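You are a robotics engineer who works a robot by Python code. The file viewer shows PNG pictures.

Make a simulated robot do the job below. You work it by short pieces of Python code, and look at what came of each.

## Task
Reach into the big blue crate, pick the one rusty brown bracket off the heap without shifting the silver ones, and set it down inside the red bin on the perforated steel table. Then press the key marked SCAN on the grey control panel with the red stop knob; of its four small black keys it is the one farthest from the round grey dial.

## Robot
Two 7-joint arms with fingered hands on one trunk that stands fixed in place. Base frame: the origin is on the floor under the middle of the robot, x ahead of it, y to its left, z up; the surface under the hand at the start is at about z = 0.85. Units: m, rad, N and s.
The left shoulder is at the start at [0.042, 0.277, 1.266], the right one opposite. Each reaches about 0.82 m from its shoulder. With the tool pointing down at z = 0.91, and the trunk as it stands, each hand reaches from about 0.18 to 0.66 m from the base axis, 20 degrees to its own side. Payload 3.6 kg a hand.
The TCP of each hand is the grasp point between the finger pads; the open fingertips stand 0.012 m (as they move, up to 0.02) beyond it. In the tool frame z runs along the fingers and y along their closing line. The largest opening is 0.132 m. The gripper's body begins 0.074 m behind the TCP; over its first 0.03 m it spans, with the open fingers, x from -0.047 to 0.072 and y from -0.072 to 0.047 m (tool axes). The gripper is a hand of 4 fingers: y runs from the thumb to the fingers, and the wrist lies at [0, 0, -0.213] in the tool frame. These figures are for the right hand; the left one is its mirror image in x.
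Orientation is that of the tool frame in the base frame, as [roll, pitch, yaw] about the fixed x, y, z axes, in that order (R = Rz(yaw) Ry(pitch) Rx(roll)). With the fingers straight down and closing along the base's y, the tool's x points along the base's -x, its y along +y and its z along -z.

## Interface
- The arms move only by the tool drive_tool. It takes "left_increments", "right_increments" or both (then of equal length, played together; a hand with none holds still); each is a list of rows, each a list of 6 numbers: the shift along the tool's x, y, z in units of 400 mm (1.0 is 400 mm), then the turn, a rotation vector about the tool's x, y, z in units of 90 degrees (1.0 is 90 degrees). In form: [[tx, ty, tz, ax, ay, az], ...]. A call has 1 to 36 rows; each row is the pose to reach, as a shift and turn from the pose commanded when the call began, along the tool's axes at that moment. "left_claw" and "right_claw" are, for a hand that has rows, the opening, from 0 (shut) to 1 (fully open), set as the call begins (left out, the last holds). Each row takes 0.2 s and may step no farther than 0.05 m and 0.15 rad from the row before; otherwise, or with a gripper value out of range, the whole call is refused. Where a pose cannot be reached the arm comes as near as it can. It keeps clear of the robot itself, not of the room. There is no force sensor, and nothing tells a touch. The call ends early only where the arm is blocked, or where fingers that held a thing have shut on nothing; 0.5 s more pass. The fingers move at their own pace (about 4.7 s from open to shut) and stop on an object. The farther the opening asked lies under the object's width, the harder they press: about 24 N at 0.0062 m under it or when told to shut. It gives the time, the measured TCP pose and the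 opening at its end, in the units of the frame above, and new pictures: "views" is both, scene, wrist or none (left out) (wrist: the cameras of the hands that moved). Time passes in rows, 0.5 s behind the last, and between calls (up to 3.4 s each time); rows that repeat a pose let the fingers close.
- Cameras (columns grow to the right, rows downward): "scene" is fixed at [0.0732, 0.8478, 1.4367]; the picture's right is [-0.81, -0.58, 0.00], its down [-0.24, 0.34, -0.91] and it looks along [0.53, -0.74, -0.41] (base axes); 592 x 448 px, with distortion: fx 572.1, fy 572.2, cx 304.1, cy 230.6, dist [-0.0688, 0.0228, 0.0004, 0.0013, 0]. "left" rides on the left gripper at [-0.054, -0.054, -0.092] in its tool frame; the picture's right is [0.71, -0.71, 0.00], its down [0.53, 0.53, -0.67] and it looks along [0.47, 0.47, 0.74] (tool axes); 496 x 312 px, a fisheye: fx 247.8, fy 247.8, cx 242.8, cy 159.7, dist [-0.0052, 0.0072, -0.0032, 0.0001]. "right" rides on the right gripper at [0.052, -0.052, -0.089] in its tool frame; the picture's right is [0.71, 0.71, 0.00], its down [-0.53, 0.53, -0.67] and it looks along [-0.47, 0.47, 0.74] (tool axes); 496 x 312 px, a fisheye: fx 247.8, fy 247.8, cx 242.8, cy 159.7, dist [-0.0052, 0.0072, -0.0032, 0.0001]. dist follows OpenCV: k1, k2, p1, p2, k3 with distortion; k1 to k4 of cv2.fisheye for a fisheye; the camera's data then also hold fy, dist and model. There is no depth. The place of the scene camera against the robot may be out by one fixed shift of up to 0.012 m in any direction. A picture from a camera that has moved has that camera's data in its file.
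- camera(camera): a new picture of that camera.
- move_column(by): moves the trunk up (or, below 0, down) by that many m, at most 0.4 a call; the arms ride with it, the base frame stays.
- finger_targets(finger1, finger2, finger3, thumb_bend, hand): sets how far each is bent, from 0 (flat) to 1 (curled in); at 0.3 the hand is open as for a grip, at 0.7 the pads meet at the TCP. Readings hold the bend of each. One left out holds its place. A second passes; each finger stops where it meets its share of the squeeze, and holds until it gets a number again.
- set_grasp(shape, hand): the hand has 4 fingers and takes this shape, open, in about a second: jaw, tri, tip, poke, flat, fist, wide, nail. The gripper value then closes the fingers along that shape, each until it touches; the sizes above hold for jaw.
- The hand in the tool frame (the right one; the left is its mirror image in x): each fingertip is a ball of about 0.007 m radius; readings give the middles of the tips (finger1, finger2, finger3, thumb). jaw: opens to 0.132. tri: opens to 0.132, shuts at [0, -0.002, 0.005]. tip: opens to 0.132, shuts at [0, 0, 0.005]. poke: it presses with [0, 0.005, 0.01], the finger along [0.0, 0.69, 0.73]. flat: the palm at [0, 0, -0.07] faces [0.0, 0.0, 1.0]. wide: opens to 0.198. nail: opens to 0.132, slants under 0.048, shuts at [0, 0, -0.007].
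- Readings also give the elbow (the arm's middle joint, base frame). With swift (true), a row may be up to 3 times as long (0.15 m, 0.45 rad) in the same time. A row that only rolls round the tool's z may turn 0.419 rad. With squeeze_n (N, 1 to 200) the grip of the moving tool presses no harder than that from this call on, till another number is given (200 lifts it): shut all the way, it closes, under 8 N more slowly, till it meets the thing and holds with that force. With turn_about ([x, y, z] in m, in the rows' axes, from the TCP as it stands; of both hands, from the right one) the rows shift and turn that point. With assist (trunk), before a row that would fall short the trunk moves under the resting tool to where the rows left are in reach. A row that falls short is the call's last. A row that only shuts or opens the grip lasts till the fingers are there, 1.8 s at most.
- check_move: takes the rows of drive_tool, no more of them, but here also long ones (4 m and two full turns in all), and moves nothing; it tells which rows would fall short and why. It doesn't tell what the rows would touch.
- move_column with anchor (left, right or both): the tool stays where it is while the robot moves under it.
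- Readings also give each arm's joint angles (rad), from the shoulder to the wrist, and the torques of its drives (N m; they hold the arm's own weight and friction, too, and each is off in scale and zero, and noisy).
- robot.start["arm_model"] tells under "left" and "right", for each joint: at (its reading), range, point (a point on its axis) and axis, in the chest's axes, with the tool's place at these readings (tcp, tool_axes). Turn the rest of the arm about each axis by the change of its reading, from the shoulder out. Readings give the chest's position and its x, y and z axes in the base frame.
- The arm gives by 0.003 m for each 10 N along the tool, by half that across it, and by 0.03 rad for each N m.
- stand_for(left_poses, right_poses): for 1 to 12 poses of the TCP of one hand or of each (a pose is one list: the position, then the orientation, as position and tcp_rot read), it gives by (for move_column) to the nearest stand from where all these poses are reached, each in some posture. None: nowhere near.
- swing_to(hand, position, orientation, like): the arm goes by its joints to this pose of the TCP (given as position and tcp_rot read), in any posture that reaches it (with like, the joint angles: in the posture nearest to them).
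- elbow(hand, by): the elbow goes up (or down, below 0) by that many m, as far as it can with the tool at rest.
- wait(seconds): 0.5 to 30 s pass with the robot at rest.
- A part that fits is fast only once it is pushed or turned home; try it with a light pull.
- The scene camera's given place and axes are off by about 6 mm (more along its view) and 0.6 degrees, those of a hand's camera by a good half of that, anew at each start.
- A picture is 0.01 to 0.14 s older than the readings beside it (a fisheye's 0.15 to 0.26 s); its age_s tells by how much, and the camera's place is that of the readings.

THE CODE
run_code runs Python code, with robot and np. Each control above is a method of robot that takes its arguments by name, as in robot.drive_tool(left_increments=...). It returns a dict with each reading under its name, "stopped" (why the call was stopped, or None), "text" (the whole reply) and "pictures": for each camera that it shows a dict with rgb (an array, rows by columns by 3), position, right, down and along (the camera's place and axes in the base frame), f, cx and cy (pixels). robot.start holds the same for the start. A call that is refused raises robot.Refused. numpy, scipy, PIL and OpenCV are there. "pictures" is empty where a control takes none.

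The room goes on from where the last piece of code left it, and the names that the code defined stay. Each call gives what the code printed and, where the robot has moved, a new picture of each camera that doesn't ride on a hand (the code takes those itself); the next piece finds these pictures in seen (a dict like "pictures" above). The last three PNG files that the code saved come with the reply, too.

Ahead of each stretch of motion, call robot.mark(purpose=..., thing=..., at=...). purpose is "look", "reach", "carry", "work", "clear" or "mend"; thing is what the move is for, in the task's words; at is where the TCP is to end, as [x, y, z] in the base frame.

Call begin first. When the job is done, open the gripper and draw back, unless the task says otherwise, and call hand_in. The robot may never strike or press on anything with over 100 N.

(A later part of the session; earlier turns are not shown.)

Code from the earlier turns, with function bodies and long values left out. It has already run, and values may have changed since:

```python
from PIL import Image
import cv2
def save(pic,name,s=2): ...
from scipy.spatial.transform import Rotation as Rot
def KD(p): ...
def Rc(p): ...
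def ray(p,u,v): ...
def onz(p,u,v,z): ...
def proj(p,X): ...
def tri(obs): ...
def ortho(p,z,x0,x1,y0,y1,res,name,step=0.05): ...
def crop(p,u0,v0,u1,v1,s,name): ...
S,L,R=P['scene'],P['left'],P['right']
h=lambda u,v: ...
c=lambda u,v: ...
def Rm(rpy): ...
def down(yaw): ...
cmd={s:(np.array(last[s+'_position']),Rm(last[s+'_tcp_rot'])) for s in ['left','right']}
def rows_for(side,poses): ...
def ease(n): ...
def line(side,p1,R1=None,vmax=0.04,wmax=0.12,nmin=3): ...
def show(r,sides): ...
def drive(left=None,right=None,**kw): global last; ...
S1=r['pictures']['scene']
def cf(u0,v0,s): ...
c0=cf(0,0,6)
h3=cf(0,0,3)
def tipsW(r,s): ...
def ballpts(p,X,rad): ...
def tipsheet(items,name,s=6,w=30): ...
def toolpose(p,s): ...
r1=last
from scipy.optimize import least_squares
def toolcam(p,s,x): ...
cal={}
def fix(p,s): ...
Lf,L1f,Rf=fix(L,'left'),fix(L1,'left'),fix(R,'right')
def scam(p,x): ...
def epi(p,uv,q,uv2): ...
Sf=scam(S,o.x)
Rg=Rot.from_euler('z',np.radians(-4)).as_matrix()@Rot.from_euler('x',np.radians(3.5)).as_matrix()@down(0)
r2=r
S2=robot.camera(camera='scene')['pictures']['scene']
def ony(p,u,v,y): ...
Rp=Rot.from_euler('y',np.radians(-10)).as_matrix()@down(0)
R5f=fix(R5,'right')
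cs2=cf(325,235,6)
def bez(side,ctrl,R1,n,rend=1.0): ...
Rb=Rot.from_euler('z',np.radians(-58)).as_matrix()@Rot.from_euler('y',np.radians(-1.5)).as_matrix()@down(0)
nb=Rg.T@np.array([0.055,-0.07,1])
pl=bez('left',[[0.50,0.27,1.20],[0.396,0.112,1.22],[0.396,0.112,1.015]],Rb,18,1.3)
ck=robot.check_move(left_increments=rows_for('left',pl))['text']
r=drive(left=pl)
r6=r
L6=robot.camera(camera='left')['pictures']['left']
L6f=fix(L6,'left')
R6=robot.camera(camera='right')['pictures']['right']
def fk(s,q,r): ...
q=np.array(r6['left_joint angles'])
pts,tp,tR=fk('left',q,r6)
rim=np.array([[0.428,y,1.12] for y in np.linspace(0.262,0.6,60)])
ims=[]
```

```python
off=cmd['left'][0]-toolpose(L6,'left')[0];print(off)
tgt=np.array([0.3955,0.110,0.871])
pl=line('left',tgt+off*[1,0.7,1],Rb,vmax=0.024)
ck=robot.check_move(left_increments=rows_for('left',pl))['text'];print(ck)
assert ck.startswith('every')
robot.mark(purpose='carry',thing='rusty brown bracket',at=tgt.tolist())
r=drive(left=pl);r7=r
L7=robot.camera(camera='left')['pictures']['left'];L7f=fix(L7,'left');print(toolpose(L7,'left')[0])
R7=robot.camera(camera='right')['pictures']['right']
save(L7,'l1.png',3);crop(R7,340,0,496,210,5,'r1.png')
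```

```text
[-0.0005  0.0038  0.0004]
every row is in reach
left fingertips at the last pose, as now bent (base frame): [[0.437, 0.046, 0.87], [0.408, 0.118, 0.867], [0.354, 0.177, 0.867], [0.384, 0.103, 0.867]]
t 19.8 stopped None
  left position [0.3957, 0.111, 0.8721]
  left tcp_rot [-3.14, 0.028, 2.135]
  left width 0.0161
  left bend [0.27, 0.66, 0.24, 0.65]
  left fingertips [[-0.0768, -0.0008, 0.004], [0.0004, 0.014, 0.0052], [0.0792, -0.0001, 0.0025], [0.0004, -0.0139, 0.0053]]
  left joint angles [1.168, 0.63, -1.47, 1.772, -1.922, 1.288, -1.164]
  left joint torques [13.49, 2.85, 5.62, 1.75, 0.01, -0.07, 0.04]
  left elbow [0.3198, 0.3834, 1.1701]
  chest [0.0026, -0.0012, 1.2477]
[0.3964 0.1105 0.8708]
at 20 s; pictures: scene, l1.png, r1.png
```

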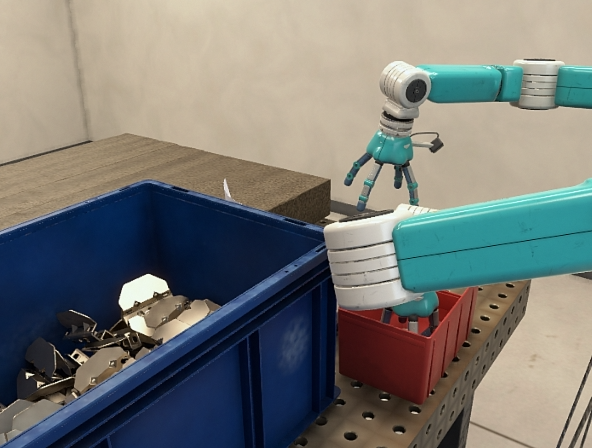

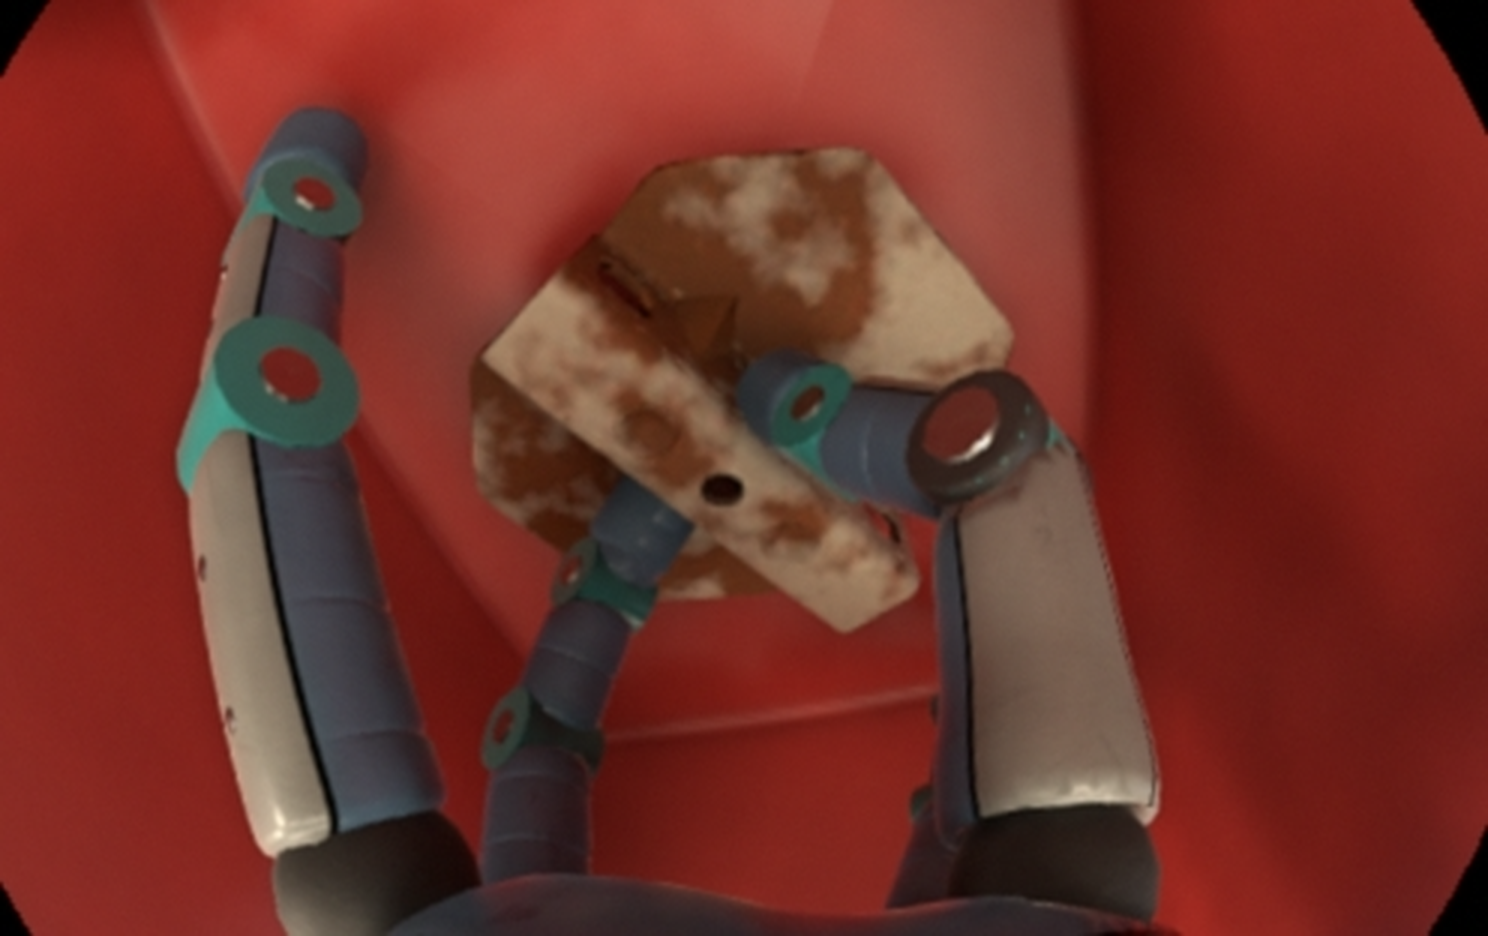

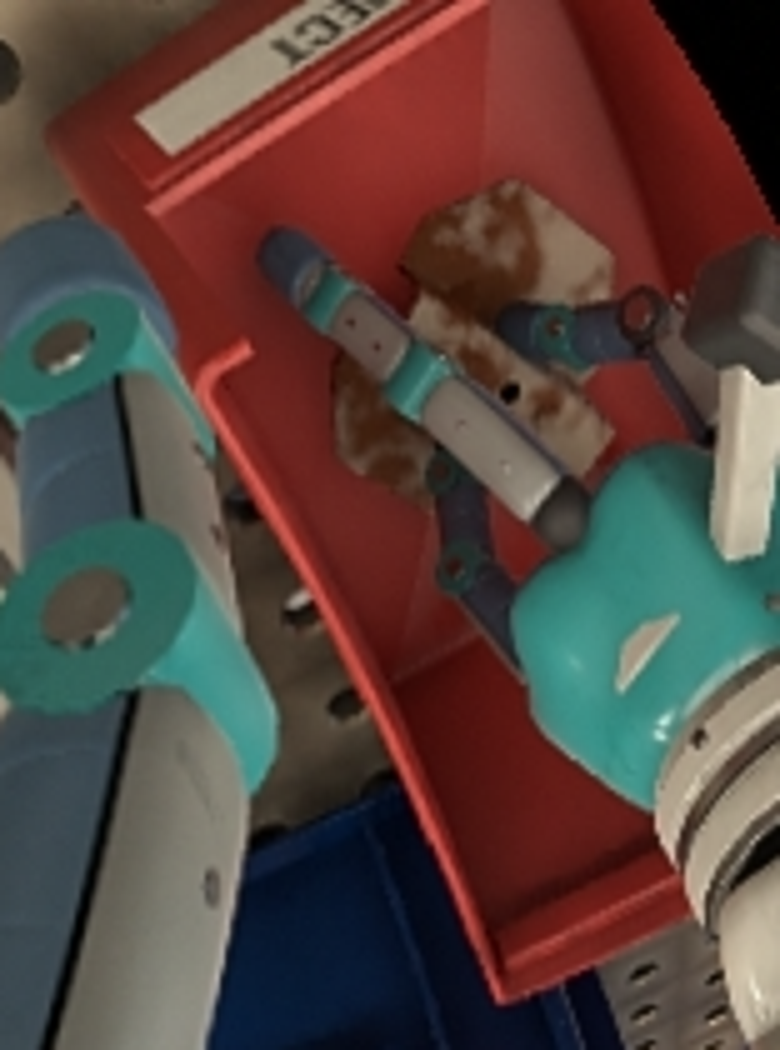

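```python
for z in [0.846,0.85,0.853,0.856]:
    def wid(p,A,B):
        A=[onz(p,*h3(*k),z) for k in A];B=[onz(p,*h3(*k),z) for k in B]
        g=lambda Q:np.mean([q[0]+0.038*(q[1]-0.11) for q in Q]);return round(g(A),4),round(g(B),4),round(g(A)-g(B),4)
    print(z,wid(L6f,[(460,10),(560,250)],[(903,10),(935,220)]),wid(L7f,[(140,10),(400,490),(515,655)],[(1078,10),(1098,300)]),onz(L7f,*h3(770,718),z))
A=cv2.cvtColor(L6['rgb'],cv2.COLOR_RGB2GRAY);B=cv2.cvtColor(L7['rgb'],cv2.COLOR_RGB2GRAY)
Image.fromarray(np.hstack([crop(L6,150,40,345,220,4,'t.png'),crop(L7,150,40,345,220,4,'t.png')])).save('t.png')
```

```text
0.846 (np.float64(0.4682), np.float64(0.3277), np.float64(0.1406)) (np.float64(0.4735), np.float64(0.325), np.float64(0.1486)) [0.4099 0.2246 0.846 ]
0.85 (np.float64(0.4668), np.float64(0.3284), np.float64(0.1384)) (np.float64(0.4701), np.float64(0.3267), np.float64(0.1434)) [0.4087 0.2181 0.85  ]
0.853 (np.float64(0.4657), np.float64(0.3289), np.float64(0.1368)) (np.float64(0.4675), np.float64(0.3279), np.float64(0.1395)) [0.4079 0.2133 0.853 ]
0.856 (np.float64(0.4646), np.float64(0.3294), np.float64(0.1351)) (np.float64(0.4649), np.float64(0.3292), np.float64(0.1357)) [0.407  0.2084 0.856 ]
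at 20 s; pictures: t.png
```

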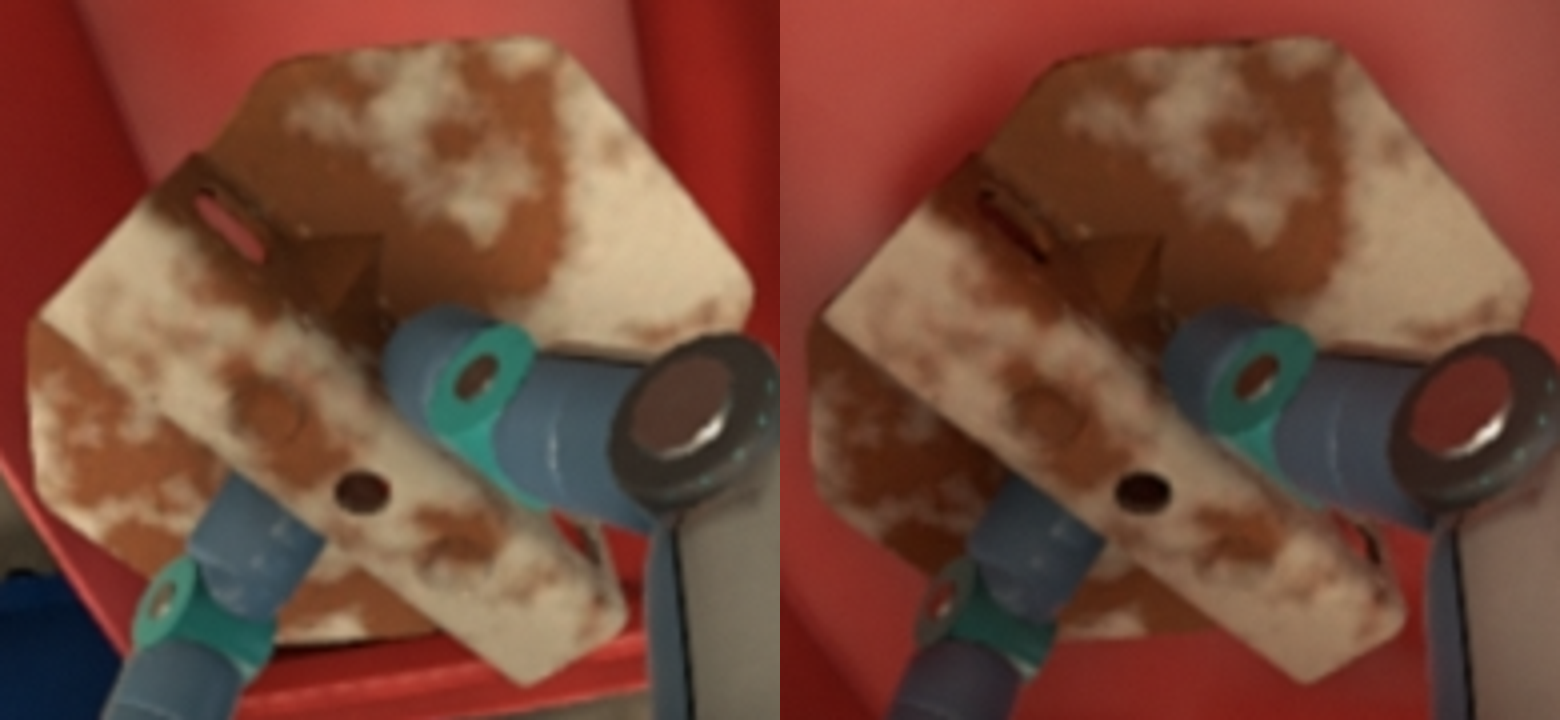

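```python
p0=cmd['left'][0]
pl=bez('left',[p0+[0,0,0.15],p0+[0,0,0.22],[0.36,0.15,1.15]],Rb,13)
print(np.array([p for p,_ in pl]))
ck=robot.check_move(left_increments=rows_for('left',pl))['text'];print(ck)
assert ck.startswith('every')
robot.mark(purpose='clear',thing='rusty brown bracket',at=[0.36,0.15,1.15])
r=drive(left=[cmd['left']],left_claw=0.25)
assert r['left_width']>0.027
r=drive(left=pl)
robot.mark(purpose='reach',thing='key marked SCAN',at=[0.577,-0.03,0.93])
r=robot.set_grasp(shape='poke',hand='right');show(r,['right']);r8=r
R8=robot.camera(camera='right')['pictures']['right'];R8f=fix(R8,'right');print(toolpose(R8,'right')[0])
L8=robot.camera(camera='left')['pictures']['left'];L8f=fix(L8,'left')
save(R8,'r1.png',3);save(L8,'l1.png',2)
```

```text
[[0.395  0.1126 0.8756]
 [0.395  0.1126 0.888 ]
 [0.395  0.1127 0.9078]
 [0.3949 0.1128 0.934 ]
 [0.3946 0.1131 0.9649]
 [0.3937 0.1141 0.9988]
 [0.3917 0.1162 1.0336]
 [0.3879 0.1202 1.067 ]
 [0.3819 0.1266 1.0967]
 [0.3744 0.1346 1.1204]
 [0.3671 0.1424 1.137 ]
 [0.3619 0.148  1.1468]
 [0.36   0.15   1.15  ]]
every row is in reach
left fingertips at the last pose, as now bent (base frame): [[0.401, 0.083, 1.148], [0.373, 0.155, 1.145], [0.319, 0.214, 1.145], [0.349, 0.14, 1.145]]
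t 21.3 stopped None
  left position [0.3954, 0.111, 0.8724]
  left tcp_rot [-3.14, 0.028, 2.135]
  left width 0.0332
  left bend [0.06, 0.6, 0.06, 0.6]
  left fingertips [[-0.0957, 0.0001, -0.0084], [-0.0004, 0.0233, 0.0054], [0.0948, 0.0005, -0.0083], [0.0001, -0.0237, 0.0048]]
  left joint angles [1.168, 0.632, -1.47, 1.773, -1.922, 1.29, -1.162]
  left joint torques [13.71, 2.62, 5.14, 1.72, 0.02, -0.03, 0.02]
  left elbow [0.3198, 0.3834, 1.1701]
  chest [0.0026, -0.0012, 1.2477]
t 24.4 stopped None
  left position [0.3598, 0.1461, 1.1516]
  left tcp_rot [-3.14, 0.028, 2.135]
  left width 0.0332
  left bend [0.05, 0.6, 0.06, 0.6]
  left fingertips [[-0.0957, 0.0001, -0.0084], [-0.0004, 0.0233, 0.0054], [0.0948, 0.0005, -0.0083], [0.0001, -0.0237, 0.0048]]
  left joint angles [1.555, 0.948, -1.084, 2.089, -1.326, 1.663, -1.084]
  left joint torques [13.17, 2.9, 5.63, -1.17, 0.04, 0.0, 0.03]
  left elbow [0.3076, 0.432, 1.325]
  chest [0.0025, -0.0011, 1.2477]
t 26.0 stopped None
  right position [0.553, -0.0661, 1.0515]
  right tcp_rot [-3.141, 0.169, -3.139]
  right width 0.0
  right bend [0.77, 0.77, 0.77, 0.92]
  right fingertips [[0.0178, -0.0004, -0.0248], [0.0001, 0.0177, -0.0262], [-0.0186, -0.0003, -0.0245], [-0.0003, 0.001, 0.0054]]
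  right joint angles [1.461, 0.452, -1.169, 1.258, 1.33, -1.552, -0.501]
  right joint torques [14.99, 3.58, 4.66, 0.59, -0.04, -0.04, -0.04]
  right elbow [0.3543, -0.3033, 1.2511]
  chest [0.0025, -0.0012, 1.2477]
[ 0.5554 -0.0642  1.0505]
at 26 s; pictures: scene, r1.png, l1.png
```

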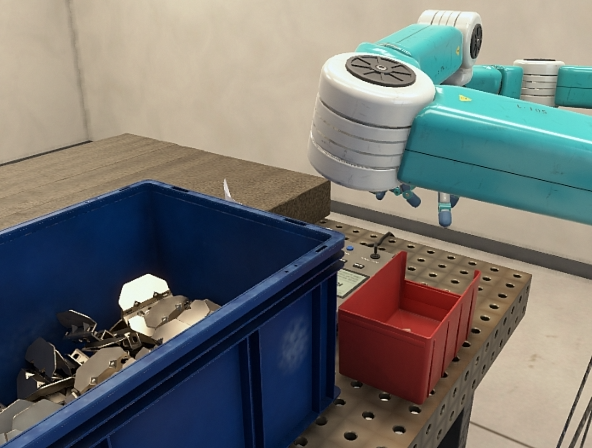

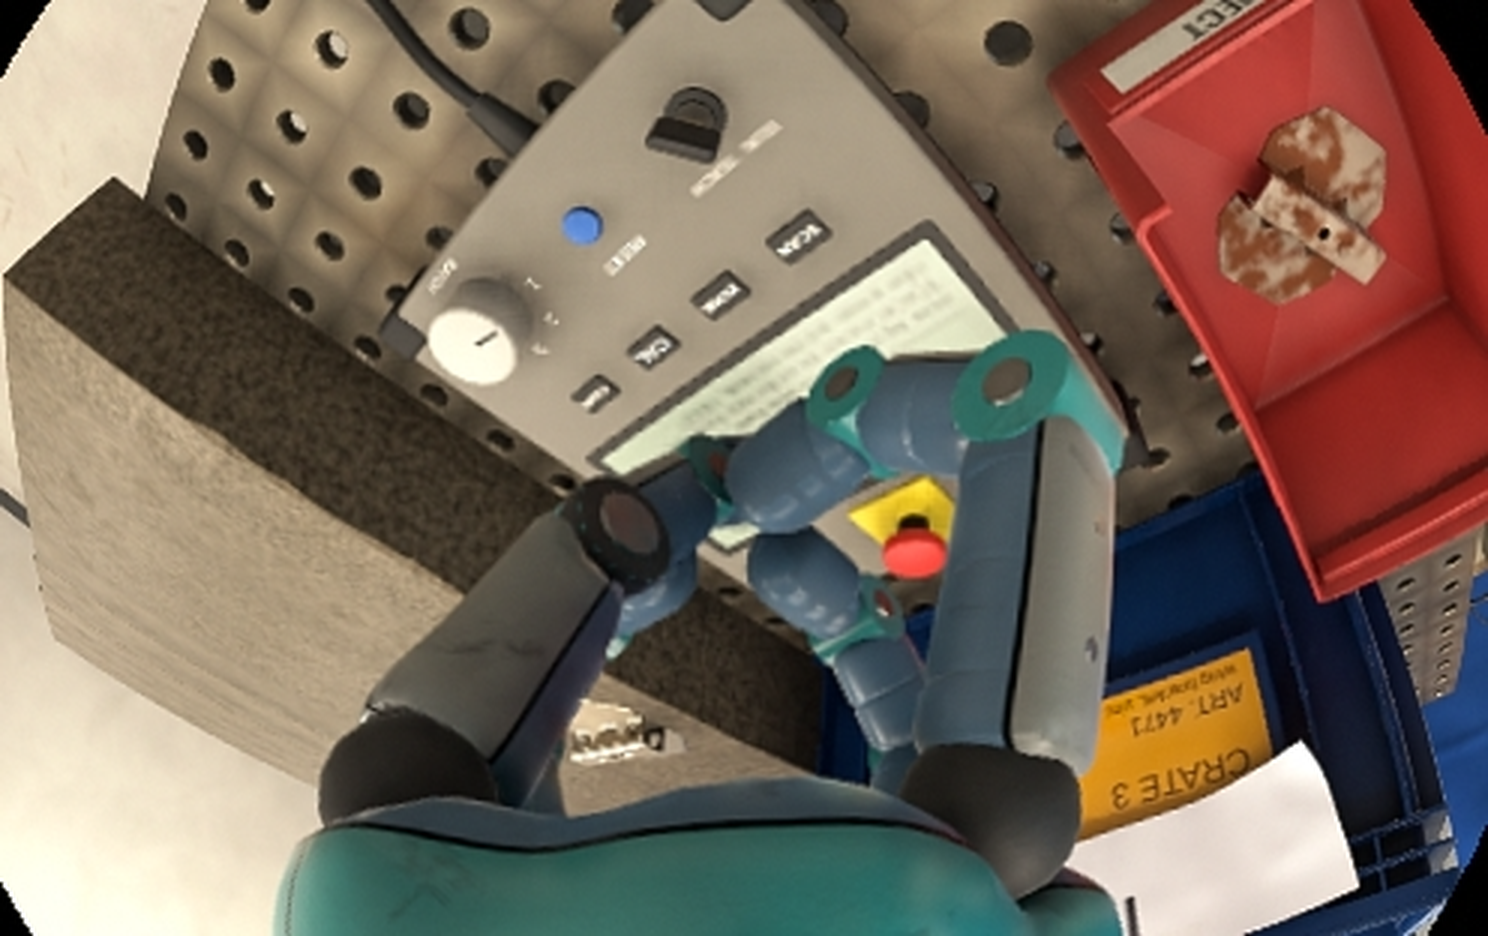

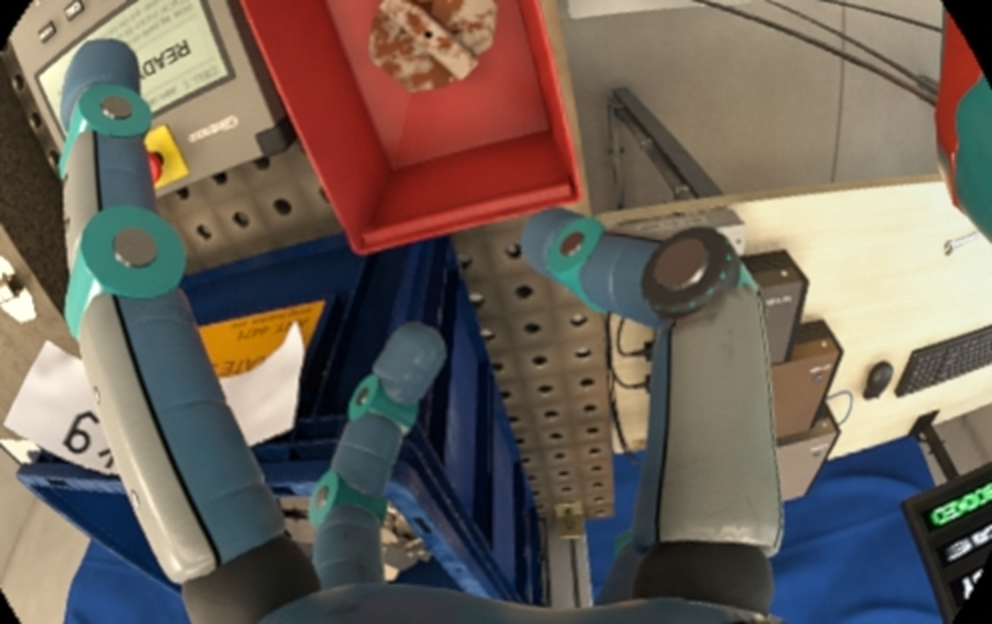

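```python
key=np.array([0.577,-0.0295,0.9015])
ball=np.array([0,0.0008,0.0052])
offR=cmd['right'][0]-toolpose(R8,'right')[0];print(offR)
tcp_for=lambda hgt:key+[0,0,0.007+hgt]-Rp@ball
pr=line('right',tcp_for(0.03),Rp,vmax=0.025)
ck=robot.check_move(right_increments=rows_for('right',pr+[(tcp_for(-0.008),Rp)]))['text'];print(ck)
assert ck.startswith('every')
robot.mark(purpose='reach',thing='key marked SCAN',at=tcp_for(0.03).tolist())
r=drive(right=pr);r9=r
R9=robot.camera(camera='right')['pictures']['right'];R9f=fix(R9,'right');print(toolpose(R9,'right')[0],cmd['right'][0])
S9=robot.camera(camera='scene')['pictures']['scene']
save(R9,'r1.png',3);crop(S9,325,205,415,305,10,'c2.png')
```

```text
[-0.0004 -0.0008 -0.0005]
every row is in reach
right fingertips at the last pose, as now bent (base frame): [[0.552, -0.03, 0.928], [0.57, -0.012, 0.932], [0.588, -0.03, 0.935], [0.575, -0.029, 0.902]]
t 28.1 stopped None
  right position [0.5737, -0.03, 0.9449]
  right tcp_rot [-3.141, 0.169, -3.139]
  right width 0.0
  right bend [0.77, 0.77, 0.77, 0.89]
  right fingertips [[0.0184, -0.0003, -0.0267], [-0.0003, 0.0186, -0.0275], [-0.0194, 0.0005, -0.0269], [0.0004, 0.0002, 0.0047]]
  right joint angles [1.361, 0.213, -1.239, 0.908, 1.22, -1.363, -0.614]
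  right joint torques [14.15, 3.41, 4.27, 1.27, -0.1, -0.06, -0.04]
  right elbow [0.3477, -0.2423, 1.1937]
  chest [0.0026, -0.0012, 1.2477]
[ 0.5754 -0.0297  0.9443] [ 0.5761 -0.0303  0.9436]
at 28 s; pictures: scene, r1.png, c2.png
```

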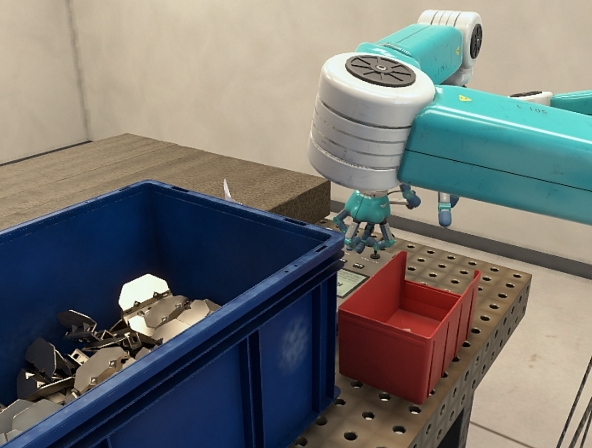

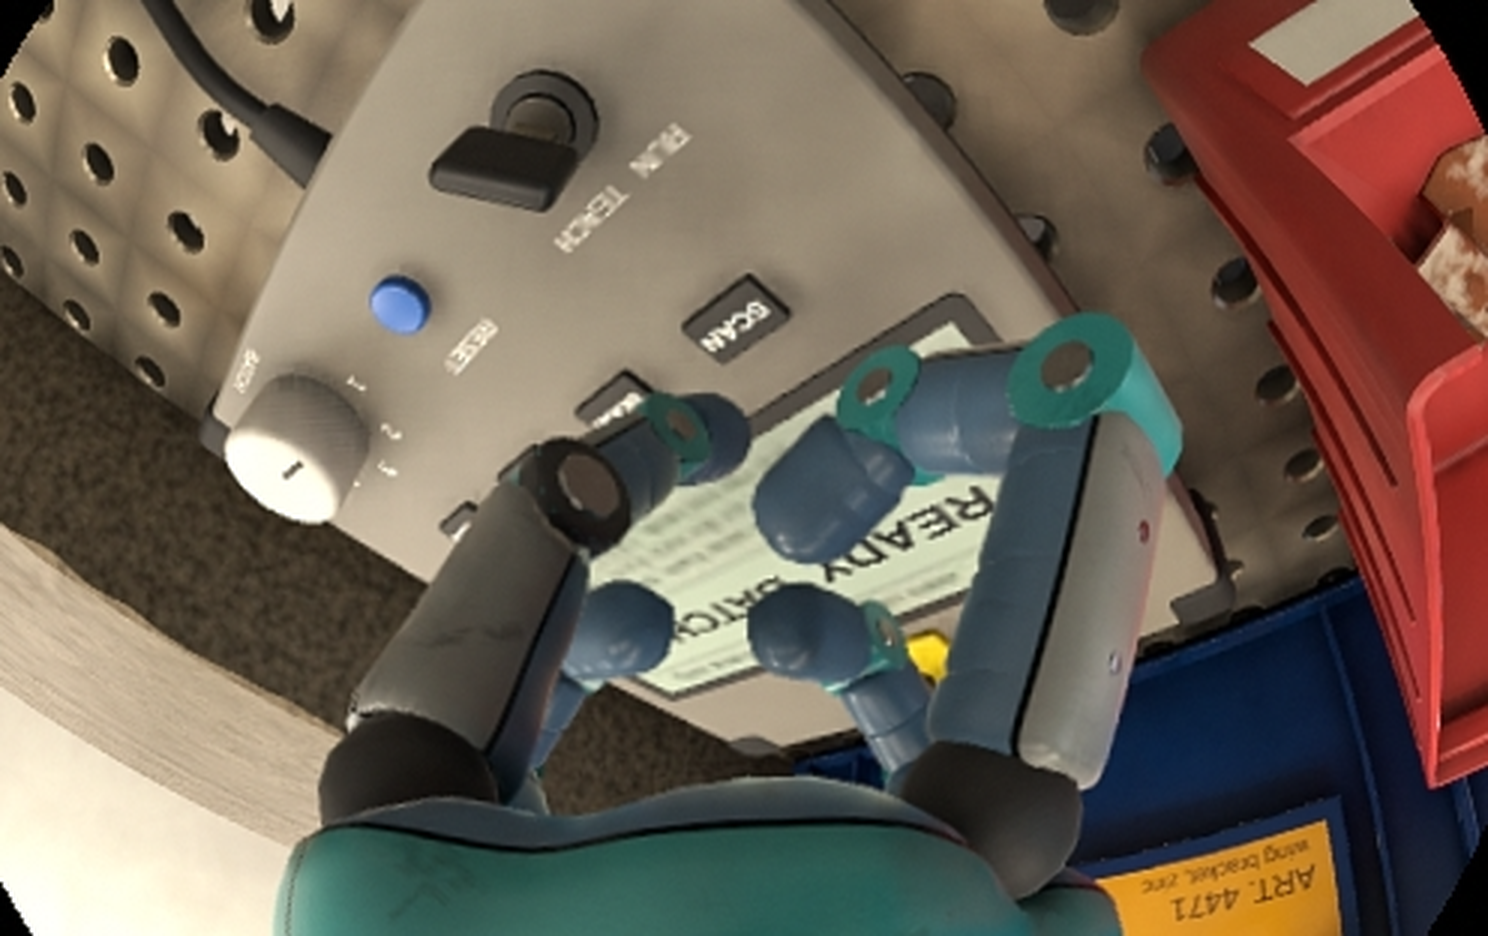

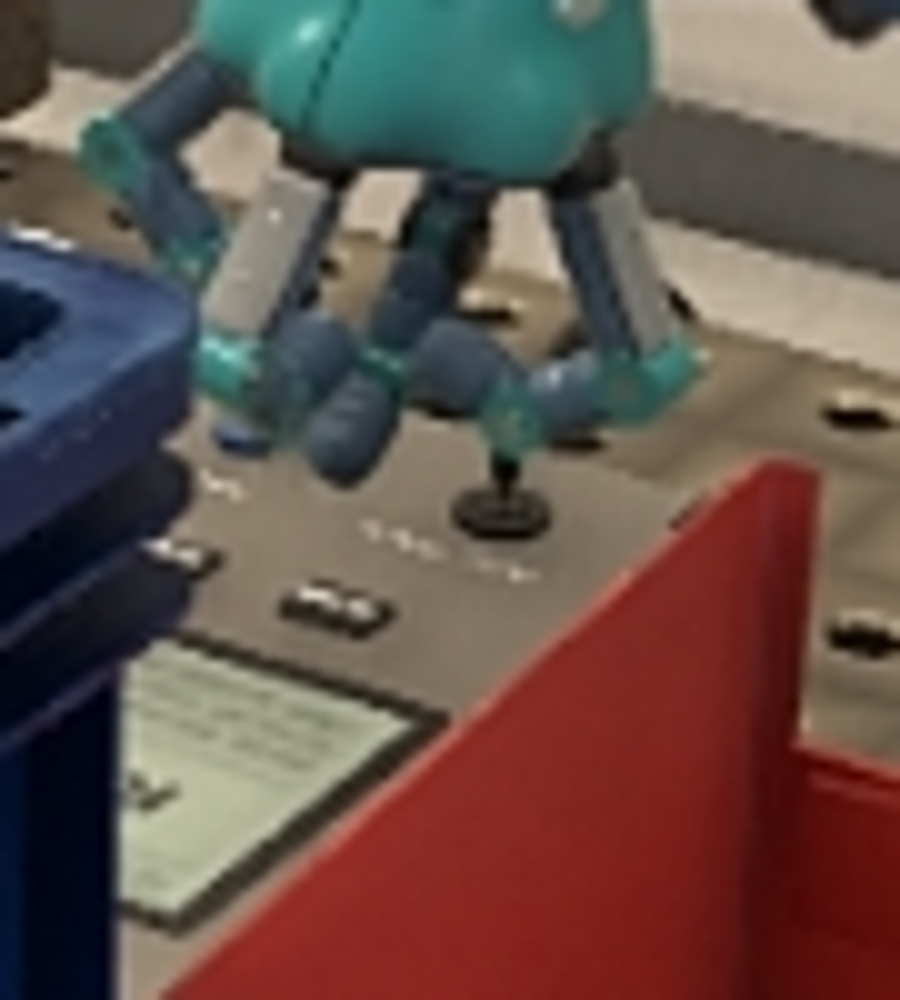

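```python
c9=cf(325,205,10)
k,e=tri([(R9f,*h3(736,324)),(Sf,*c9(338,602))]);print('key',k,e,tri([(R9f,*h3(736,324)),(R8f,*h3(798,240))]))
t,e=tri([(R9f,*h3(709,436)),(Sf,*c9(343,448))]);print('tip',t,e)
pt,Rt=toolpose(R9,'right');print('tip by readings',pt+Rt@r9['right_fingertips'][3])
print('panel (RESET text)',tri([(R9f,*h3(472,347)),(R8f,*h3(624,254))]),tri([(R9f,*h3(661,152)),(Sf,*c9(505,570))]))
print('switch top',tri([(R9f,*h3(547,205)),(R8f,*h3(713,160))]))
```

```text
key [ 0.5769 -0.029   0.9021] [0.0006, 0.0006] (array([ 0.5803, -0.0267,  0.8977]), [0.0001, 0.0001])
tip [ 0.5775 -0.0296  0.9361] [0.0007, 0.0007]
tip by readings [ 0.5758 -0.0295  0.9396]
panel (RESET text) (array([ 0.6328, -0.0661,  0.8994]), [0.0001, 0.0001]) (array([ 0.5601, -0.0663,  0.8985]), [0.0011, 0.0011])
switch top (array([ 0.5663, -0.0772,  0.9304]), [0.0005, 0.0005])
at 28 s; pictures: none, as the robot has not moved
```

```python
hov=cmd['right'][0].copy()
tg=hov+[0.0008,0.0008,-0.036]
robot.mark(purpose='work',thing='key marked SCAN',at=tg.tolist())
r=drive(right=line('right',tg,Rp,vmax=0.01));r10=r
R10=robot.camera(camera='right')['pictures']['right'];R10f=fix(R10,'right');print(toolpose(R10,'right')[0],cmd['right'][0])
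S10=robot.camera(camera='scene')['pictures']['scene']
L10=robot.camera(camera='left')['pictures']['left']
save(R10,'r1.png',3);crop(S10,325,205,415,305,10,'c2.png');crop(L10,0,0,160,110,6,'l1.png')
```

```text
t 29.7 stopped None
  right position [0.5759, -0.0309, 0.9136]
  right tcp_rot [-3.141, 0.174, 3.141]
  right width 0.0
  right bend [0.77, 0.77, 0.77, 0.92]
  right fingertips [[0.0184, -0.0003, -0.0267], [-0.0003, 0.0186, -0.0275], [-0.0194, 0.0005, -0.0269], [0.0003, 0.003, 0.0032]]
  right joint angles [1.323, 0.166, -1.251, 0.819, 1.19, -1.306, -0.651]
  right joint torques [10.09, 0.35, 2.34, 1.27, 0.59, 0.57, -0.07]
  right elbow [0.3384, -0.2323, 1.1804]
  chest [0.0012, 0.0001, 1.2493]
[ 0.5786 -0.0294  0.9144] [ 0.5769 -0.0295  0.9076]
at 30 s; pictures: scene, r1.png, c2.png, l1.png
```

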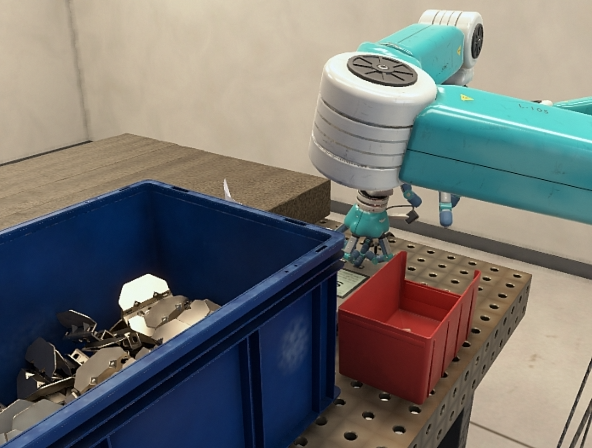

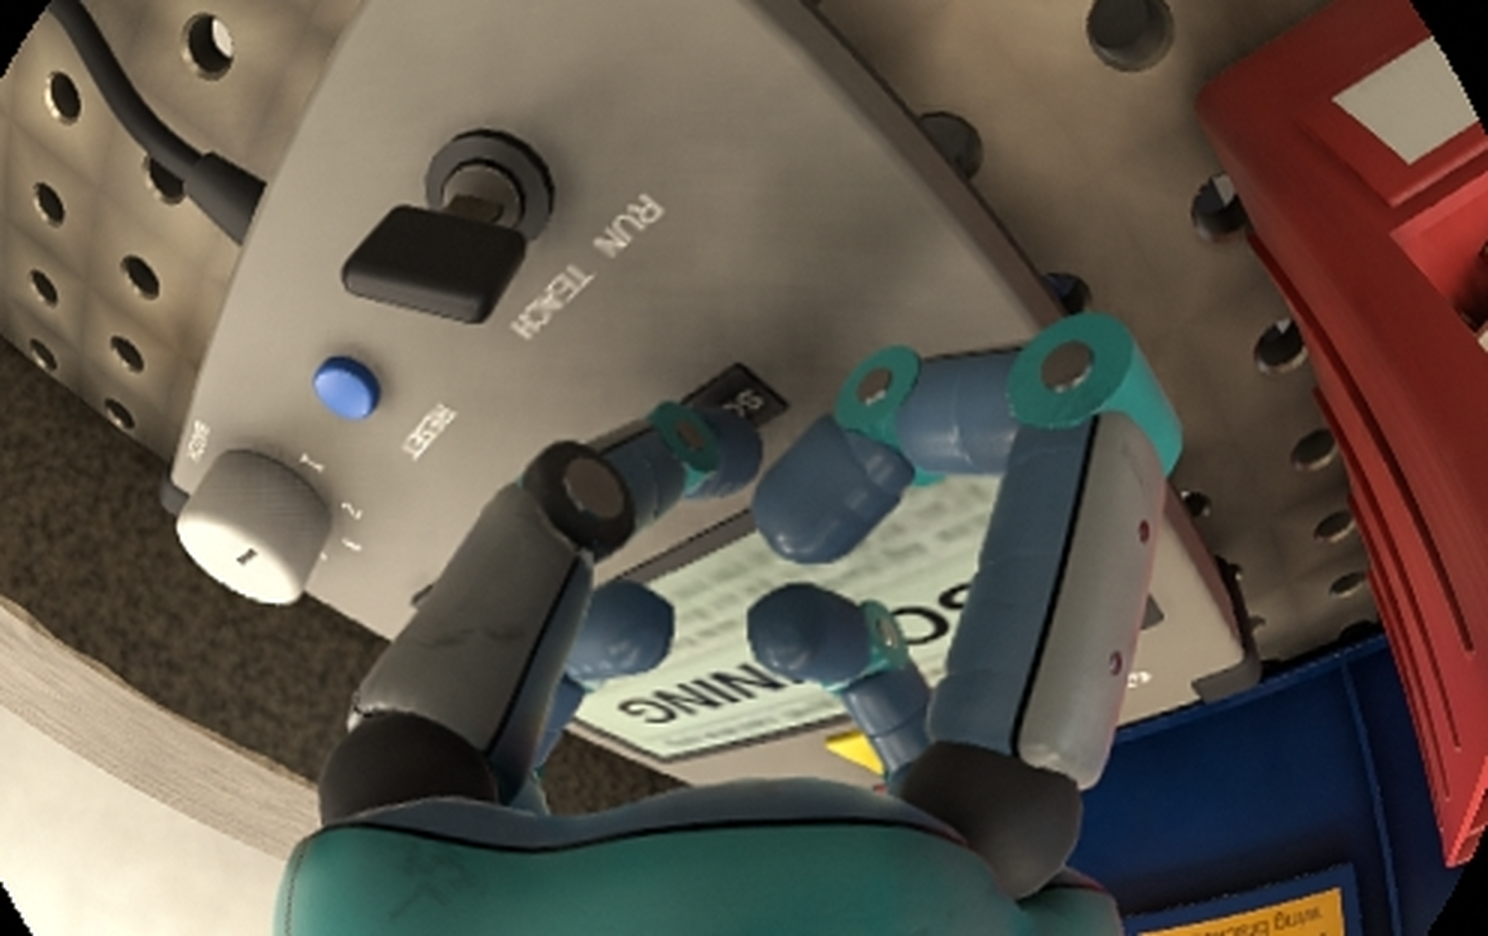

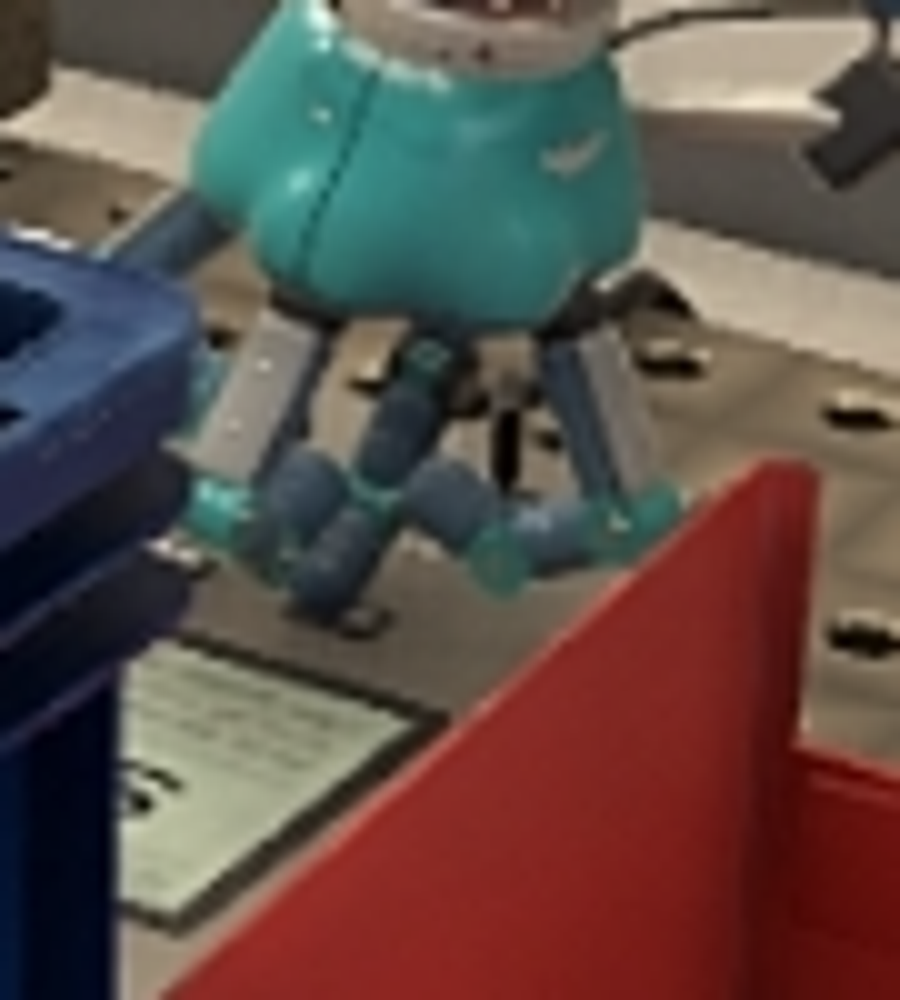

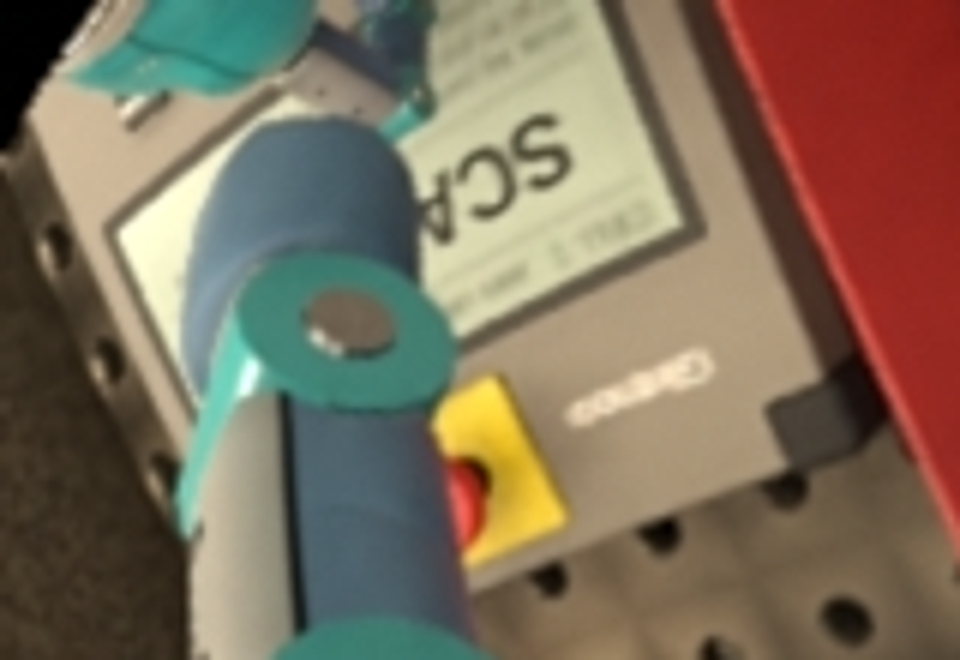

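```python
p0=cmd['right'][0];end=[0.54,-0.07,1.08]
pr=bez('right',[p0+[0,0,0.07],p0+[-0.01,-0.01,0.12],end],Rp,8)
robot.mark(purpose='clear',thing='key marked SCAN',at=end)
r=drive(left=[cmd['left']]*len(pr),right=pr,left_claw=1.0)
r=robot.set_grasp(shape='jaw',hand='right');show(r,['left','right'])
R11=robot.camera(camera='right')['pictures']['right'];S11=robot.camera(camera='scene')['pictures']['scene']
save(R11,'r1.png',3)
Image.fromarray(np.vstack([crop(S,0,170,592,448,2,'t.png'),crop(S11,0,170,592,448,2,'t.png')])).save('t.png')
```

```text
t 31.8 stopped None
  left position [0.3601, 0.1475, 1.151]
  left tcp_rot [-3.14, 0.028, 2.135]
  left width 0.1304
  left bend [0.05, 0.3, 0.06, 0.31]
  left fingertips [[-0.0957, 0.0001, -0.0084], [-0.0005, 0.0732, 0.0048], [0.0948, 0.0005, -0.0083], [-0.0003, -0.0736, 0.0046]]
  left joint angles [1.576, 0.956, -1.105, 2.089, -1.316, 1.648, -1.087]
  left joint torques [12.24, 2.8, 5.24, -0.81, 0.02, -0.07, 0.03]
  left elbow [0.3072, 0.435, 1.3277]
  right position [0.5382, -0.0682, 1.0809]
  right tcp_rot [-3.14, 0.171, -3.139]
  right width 0.0
  right bend [0.77, 0.77, 0.77, 0.91]
  right fingertips [[0.0184, -0.0003, -0.0267], [-0.0003, 0.0186, -0.0275], [-0.0194, 0.0005, -0.0269], [0.0001, 0.0003, 0.0055]]
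  right joint angles [1.48, 0.494, -1.119, 1.353, 1.351, -1.625, -0.454]
  right joint torques [14.76, 3.32, 5.24, 0.55, -0.01, -0.06, 0.01]
  right elbow [0.351, -0.3149, 1.2607]
  chest [0.0028, 0.0005, 1.245]
t 32.7 stopped None
  left position [0.3601, 0.1474, 1.151]
  left tcp_rot [-3.14, 0.028, 2.135]
  left width 0.1304
  left bend [0.05, 0.3, 0.06, 0.31]
  left fingertips [[-0.0957, 0.0001, -0.0084], [-0.0005, 0.0732, 0.0048], [0.0948, 0.0005, -0.0083], [-0.0003, -0.0736, 0.0046]]
  left joint angles [1.576, 0.956, -1.105, 2.089, -1.316, 1.648, -1.087]
  left joint torques [12.56, 2.73, 5.52, -0.72, 0.01, -0.05, 0.0]
  left elbow [0.3072, 0.435, 1.3277]
  right position [0.5382, -0.0698, 1.0813]
  right tcp_rot [-3.138, 0.17, -3.141]
  right width 0.1297
  right bend [0.32, 0.32, 0.32, 0.31]
  right fingertips [[0.0703, 0.0004, 0.0059], [-0.0007, 0.0703, 0.0064], [-0.0696, 0.0005, 0.0065], [-0.0004, -0.0711, 0.0069]]
  right joint angles [1.48, 0.496, -1.117, 1.351, 1.351, -1.627, -0.456]
  right joint torques [14.67, 3.52, 5.25, 0.42, -0.1, -0.08, -0.03]
  right elbow [0.351, -0.3149, 1.2607]
  chest [0.0028, 0.0004, 1.2451]
at 33 s; pictures: scene, r1.png, t.png
```

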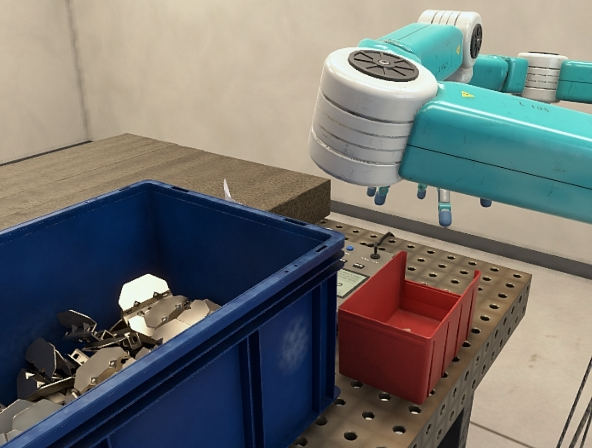

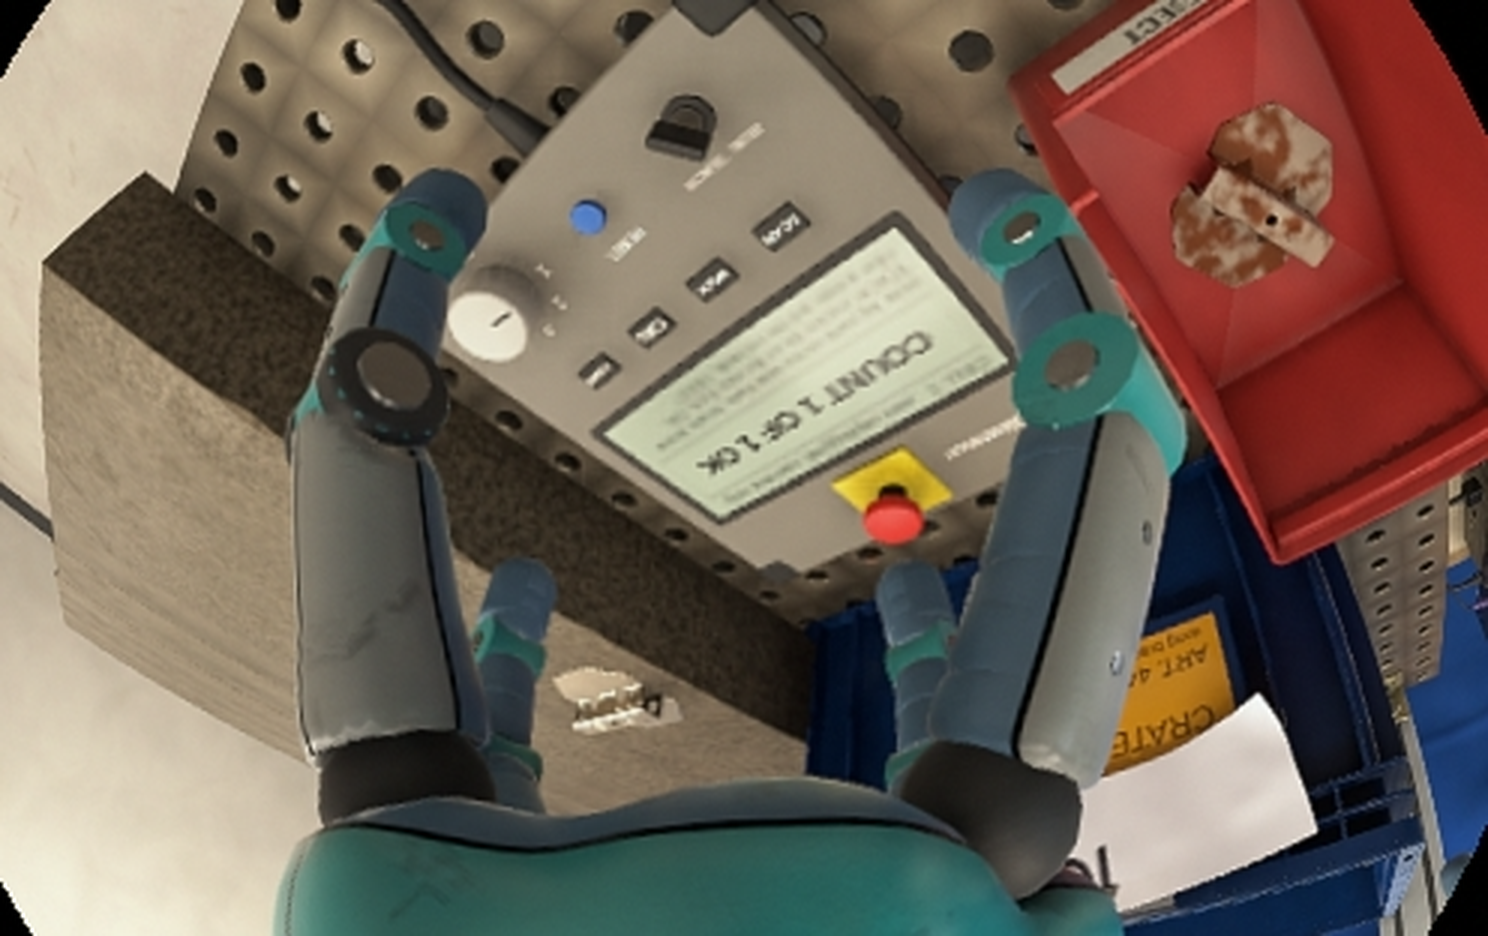

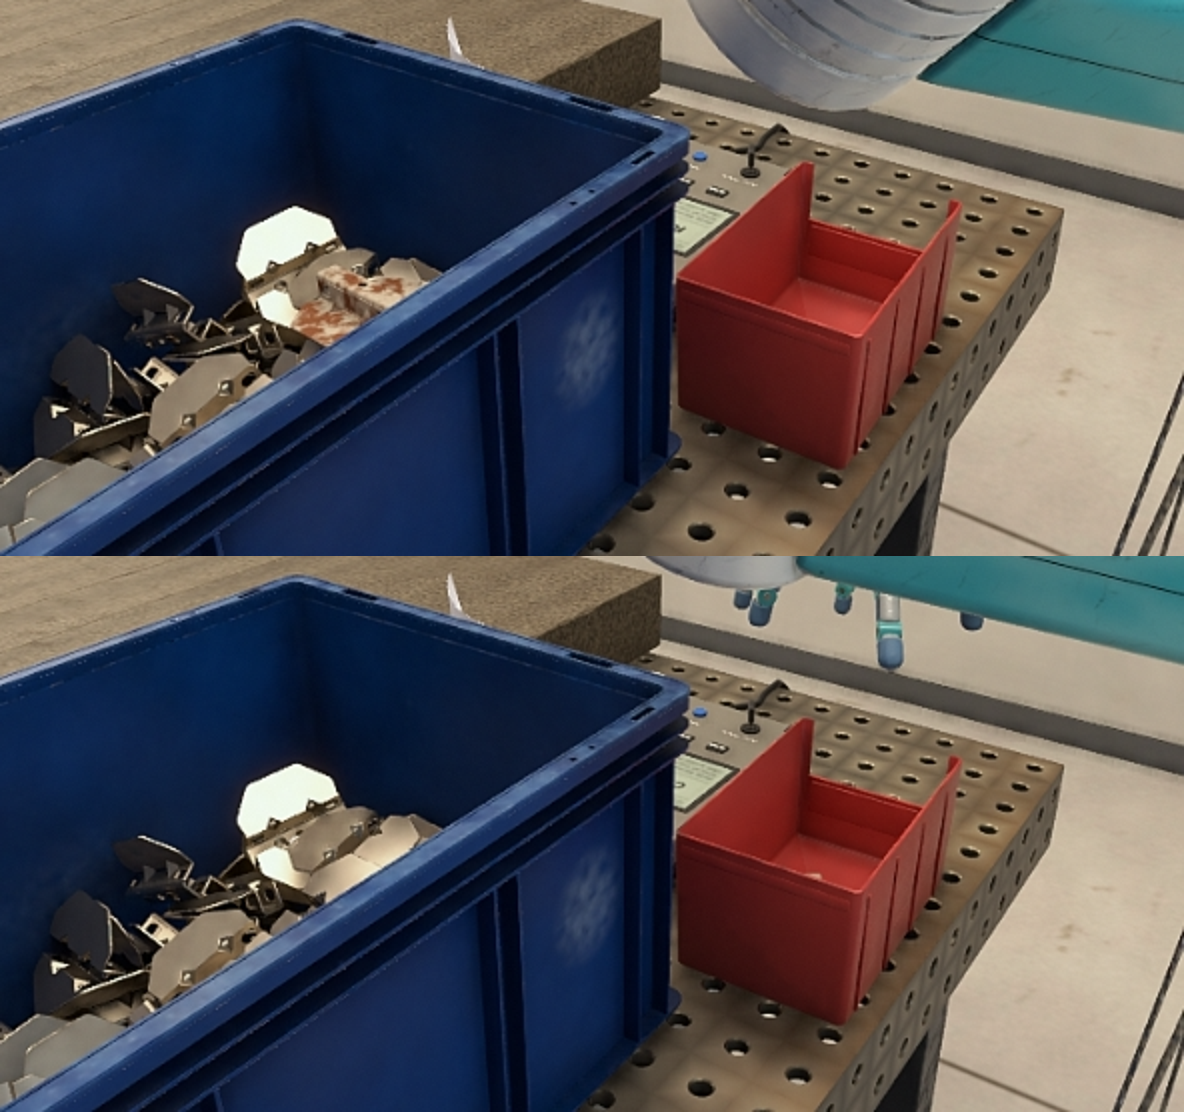

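Request:
hand_in()

```text
Handed in.
```

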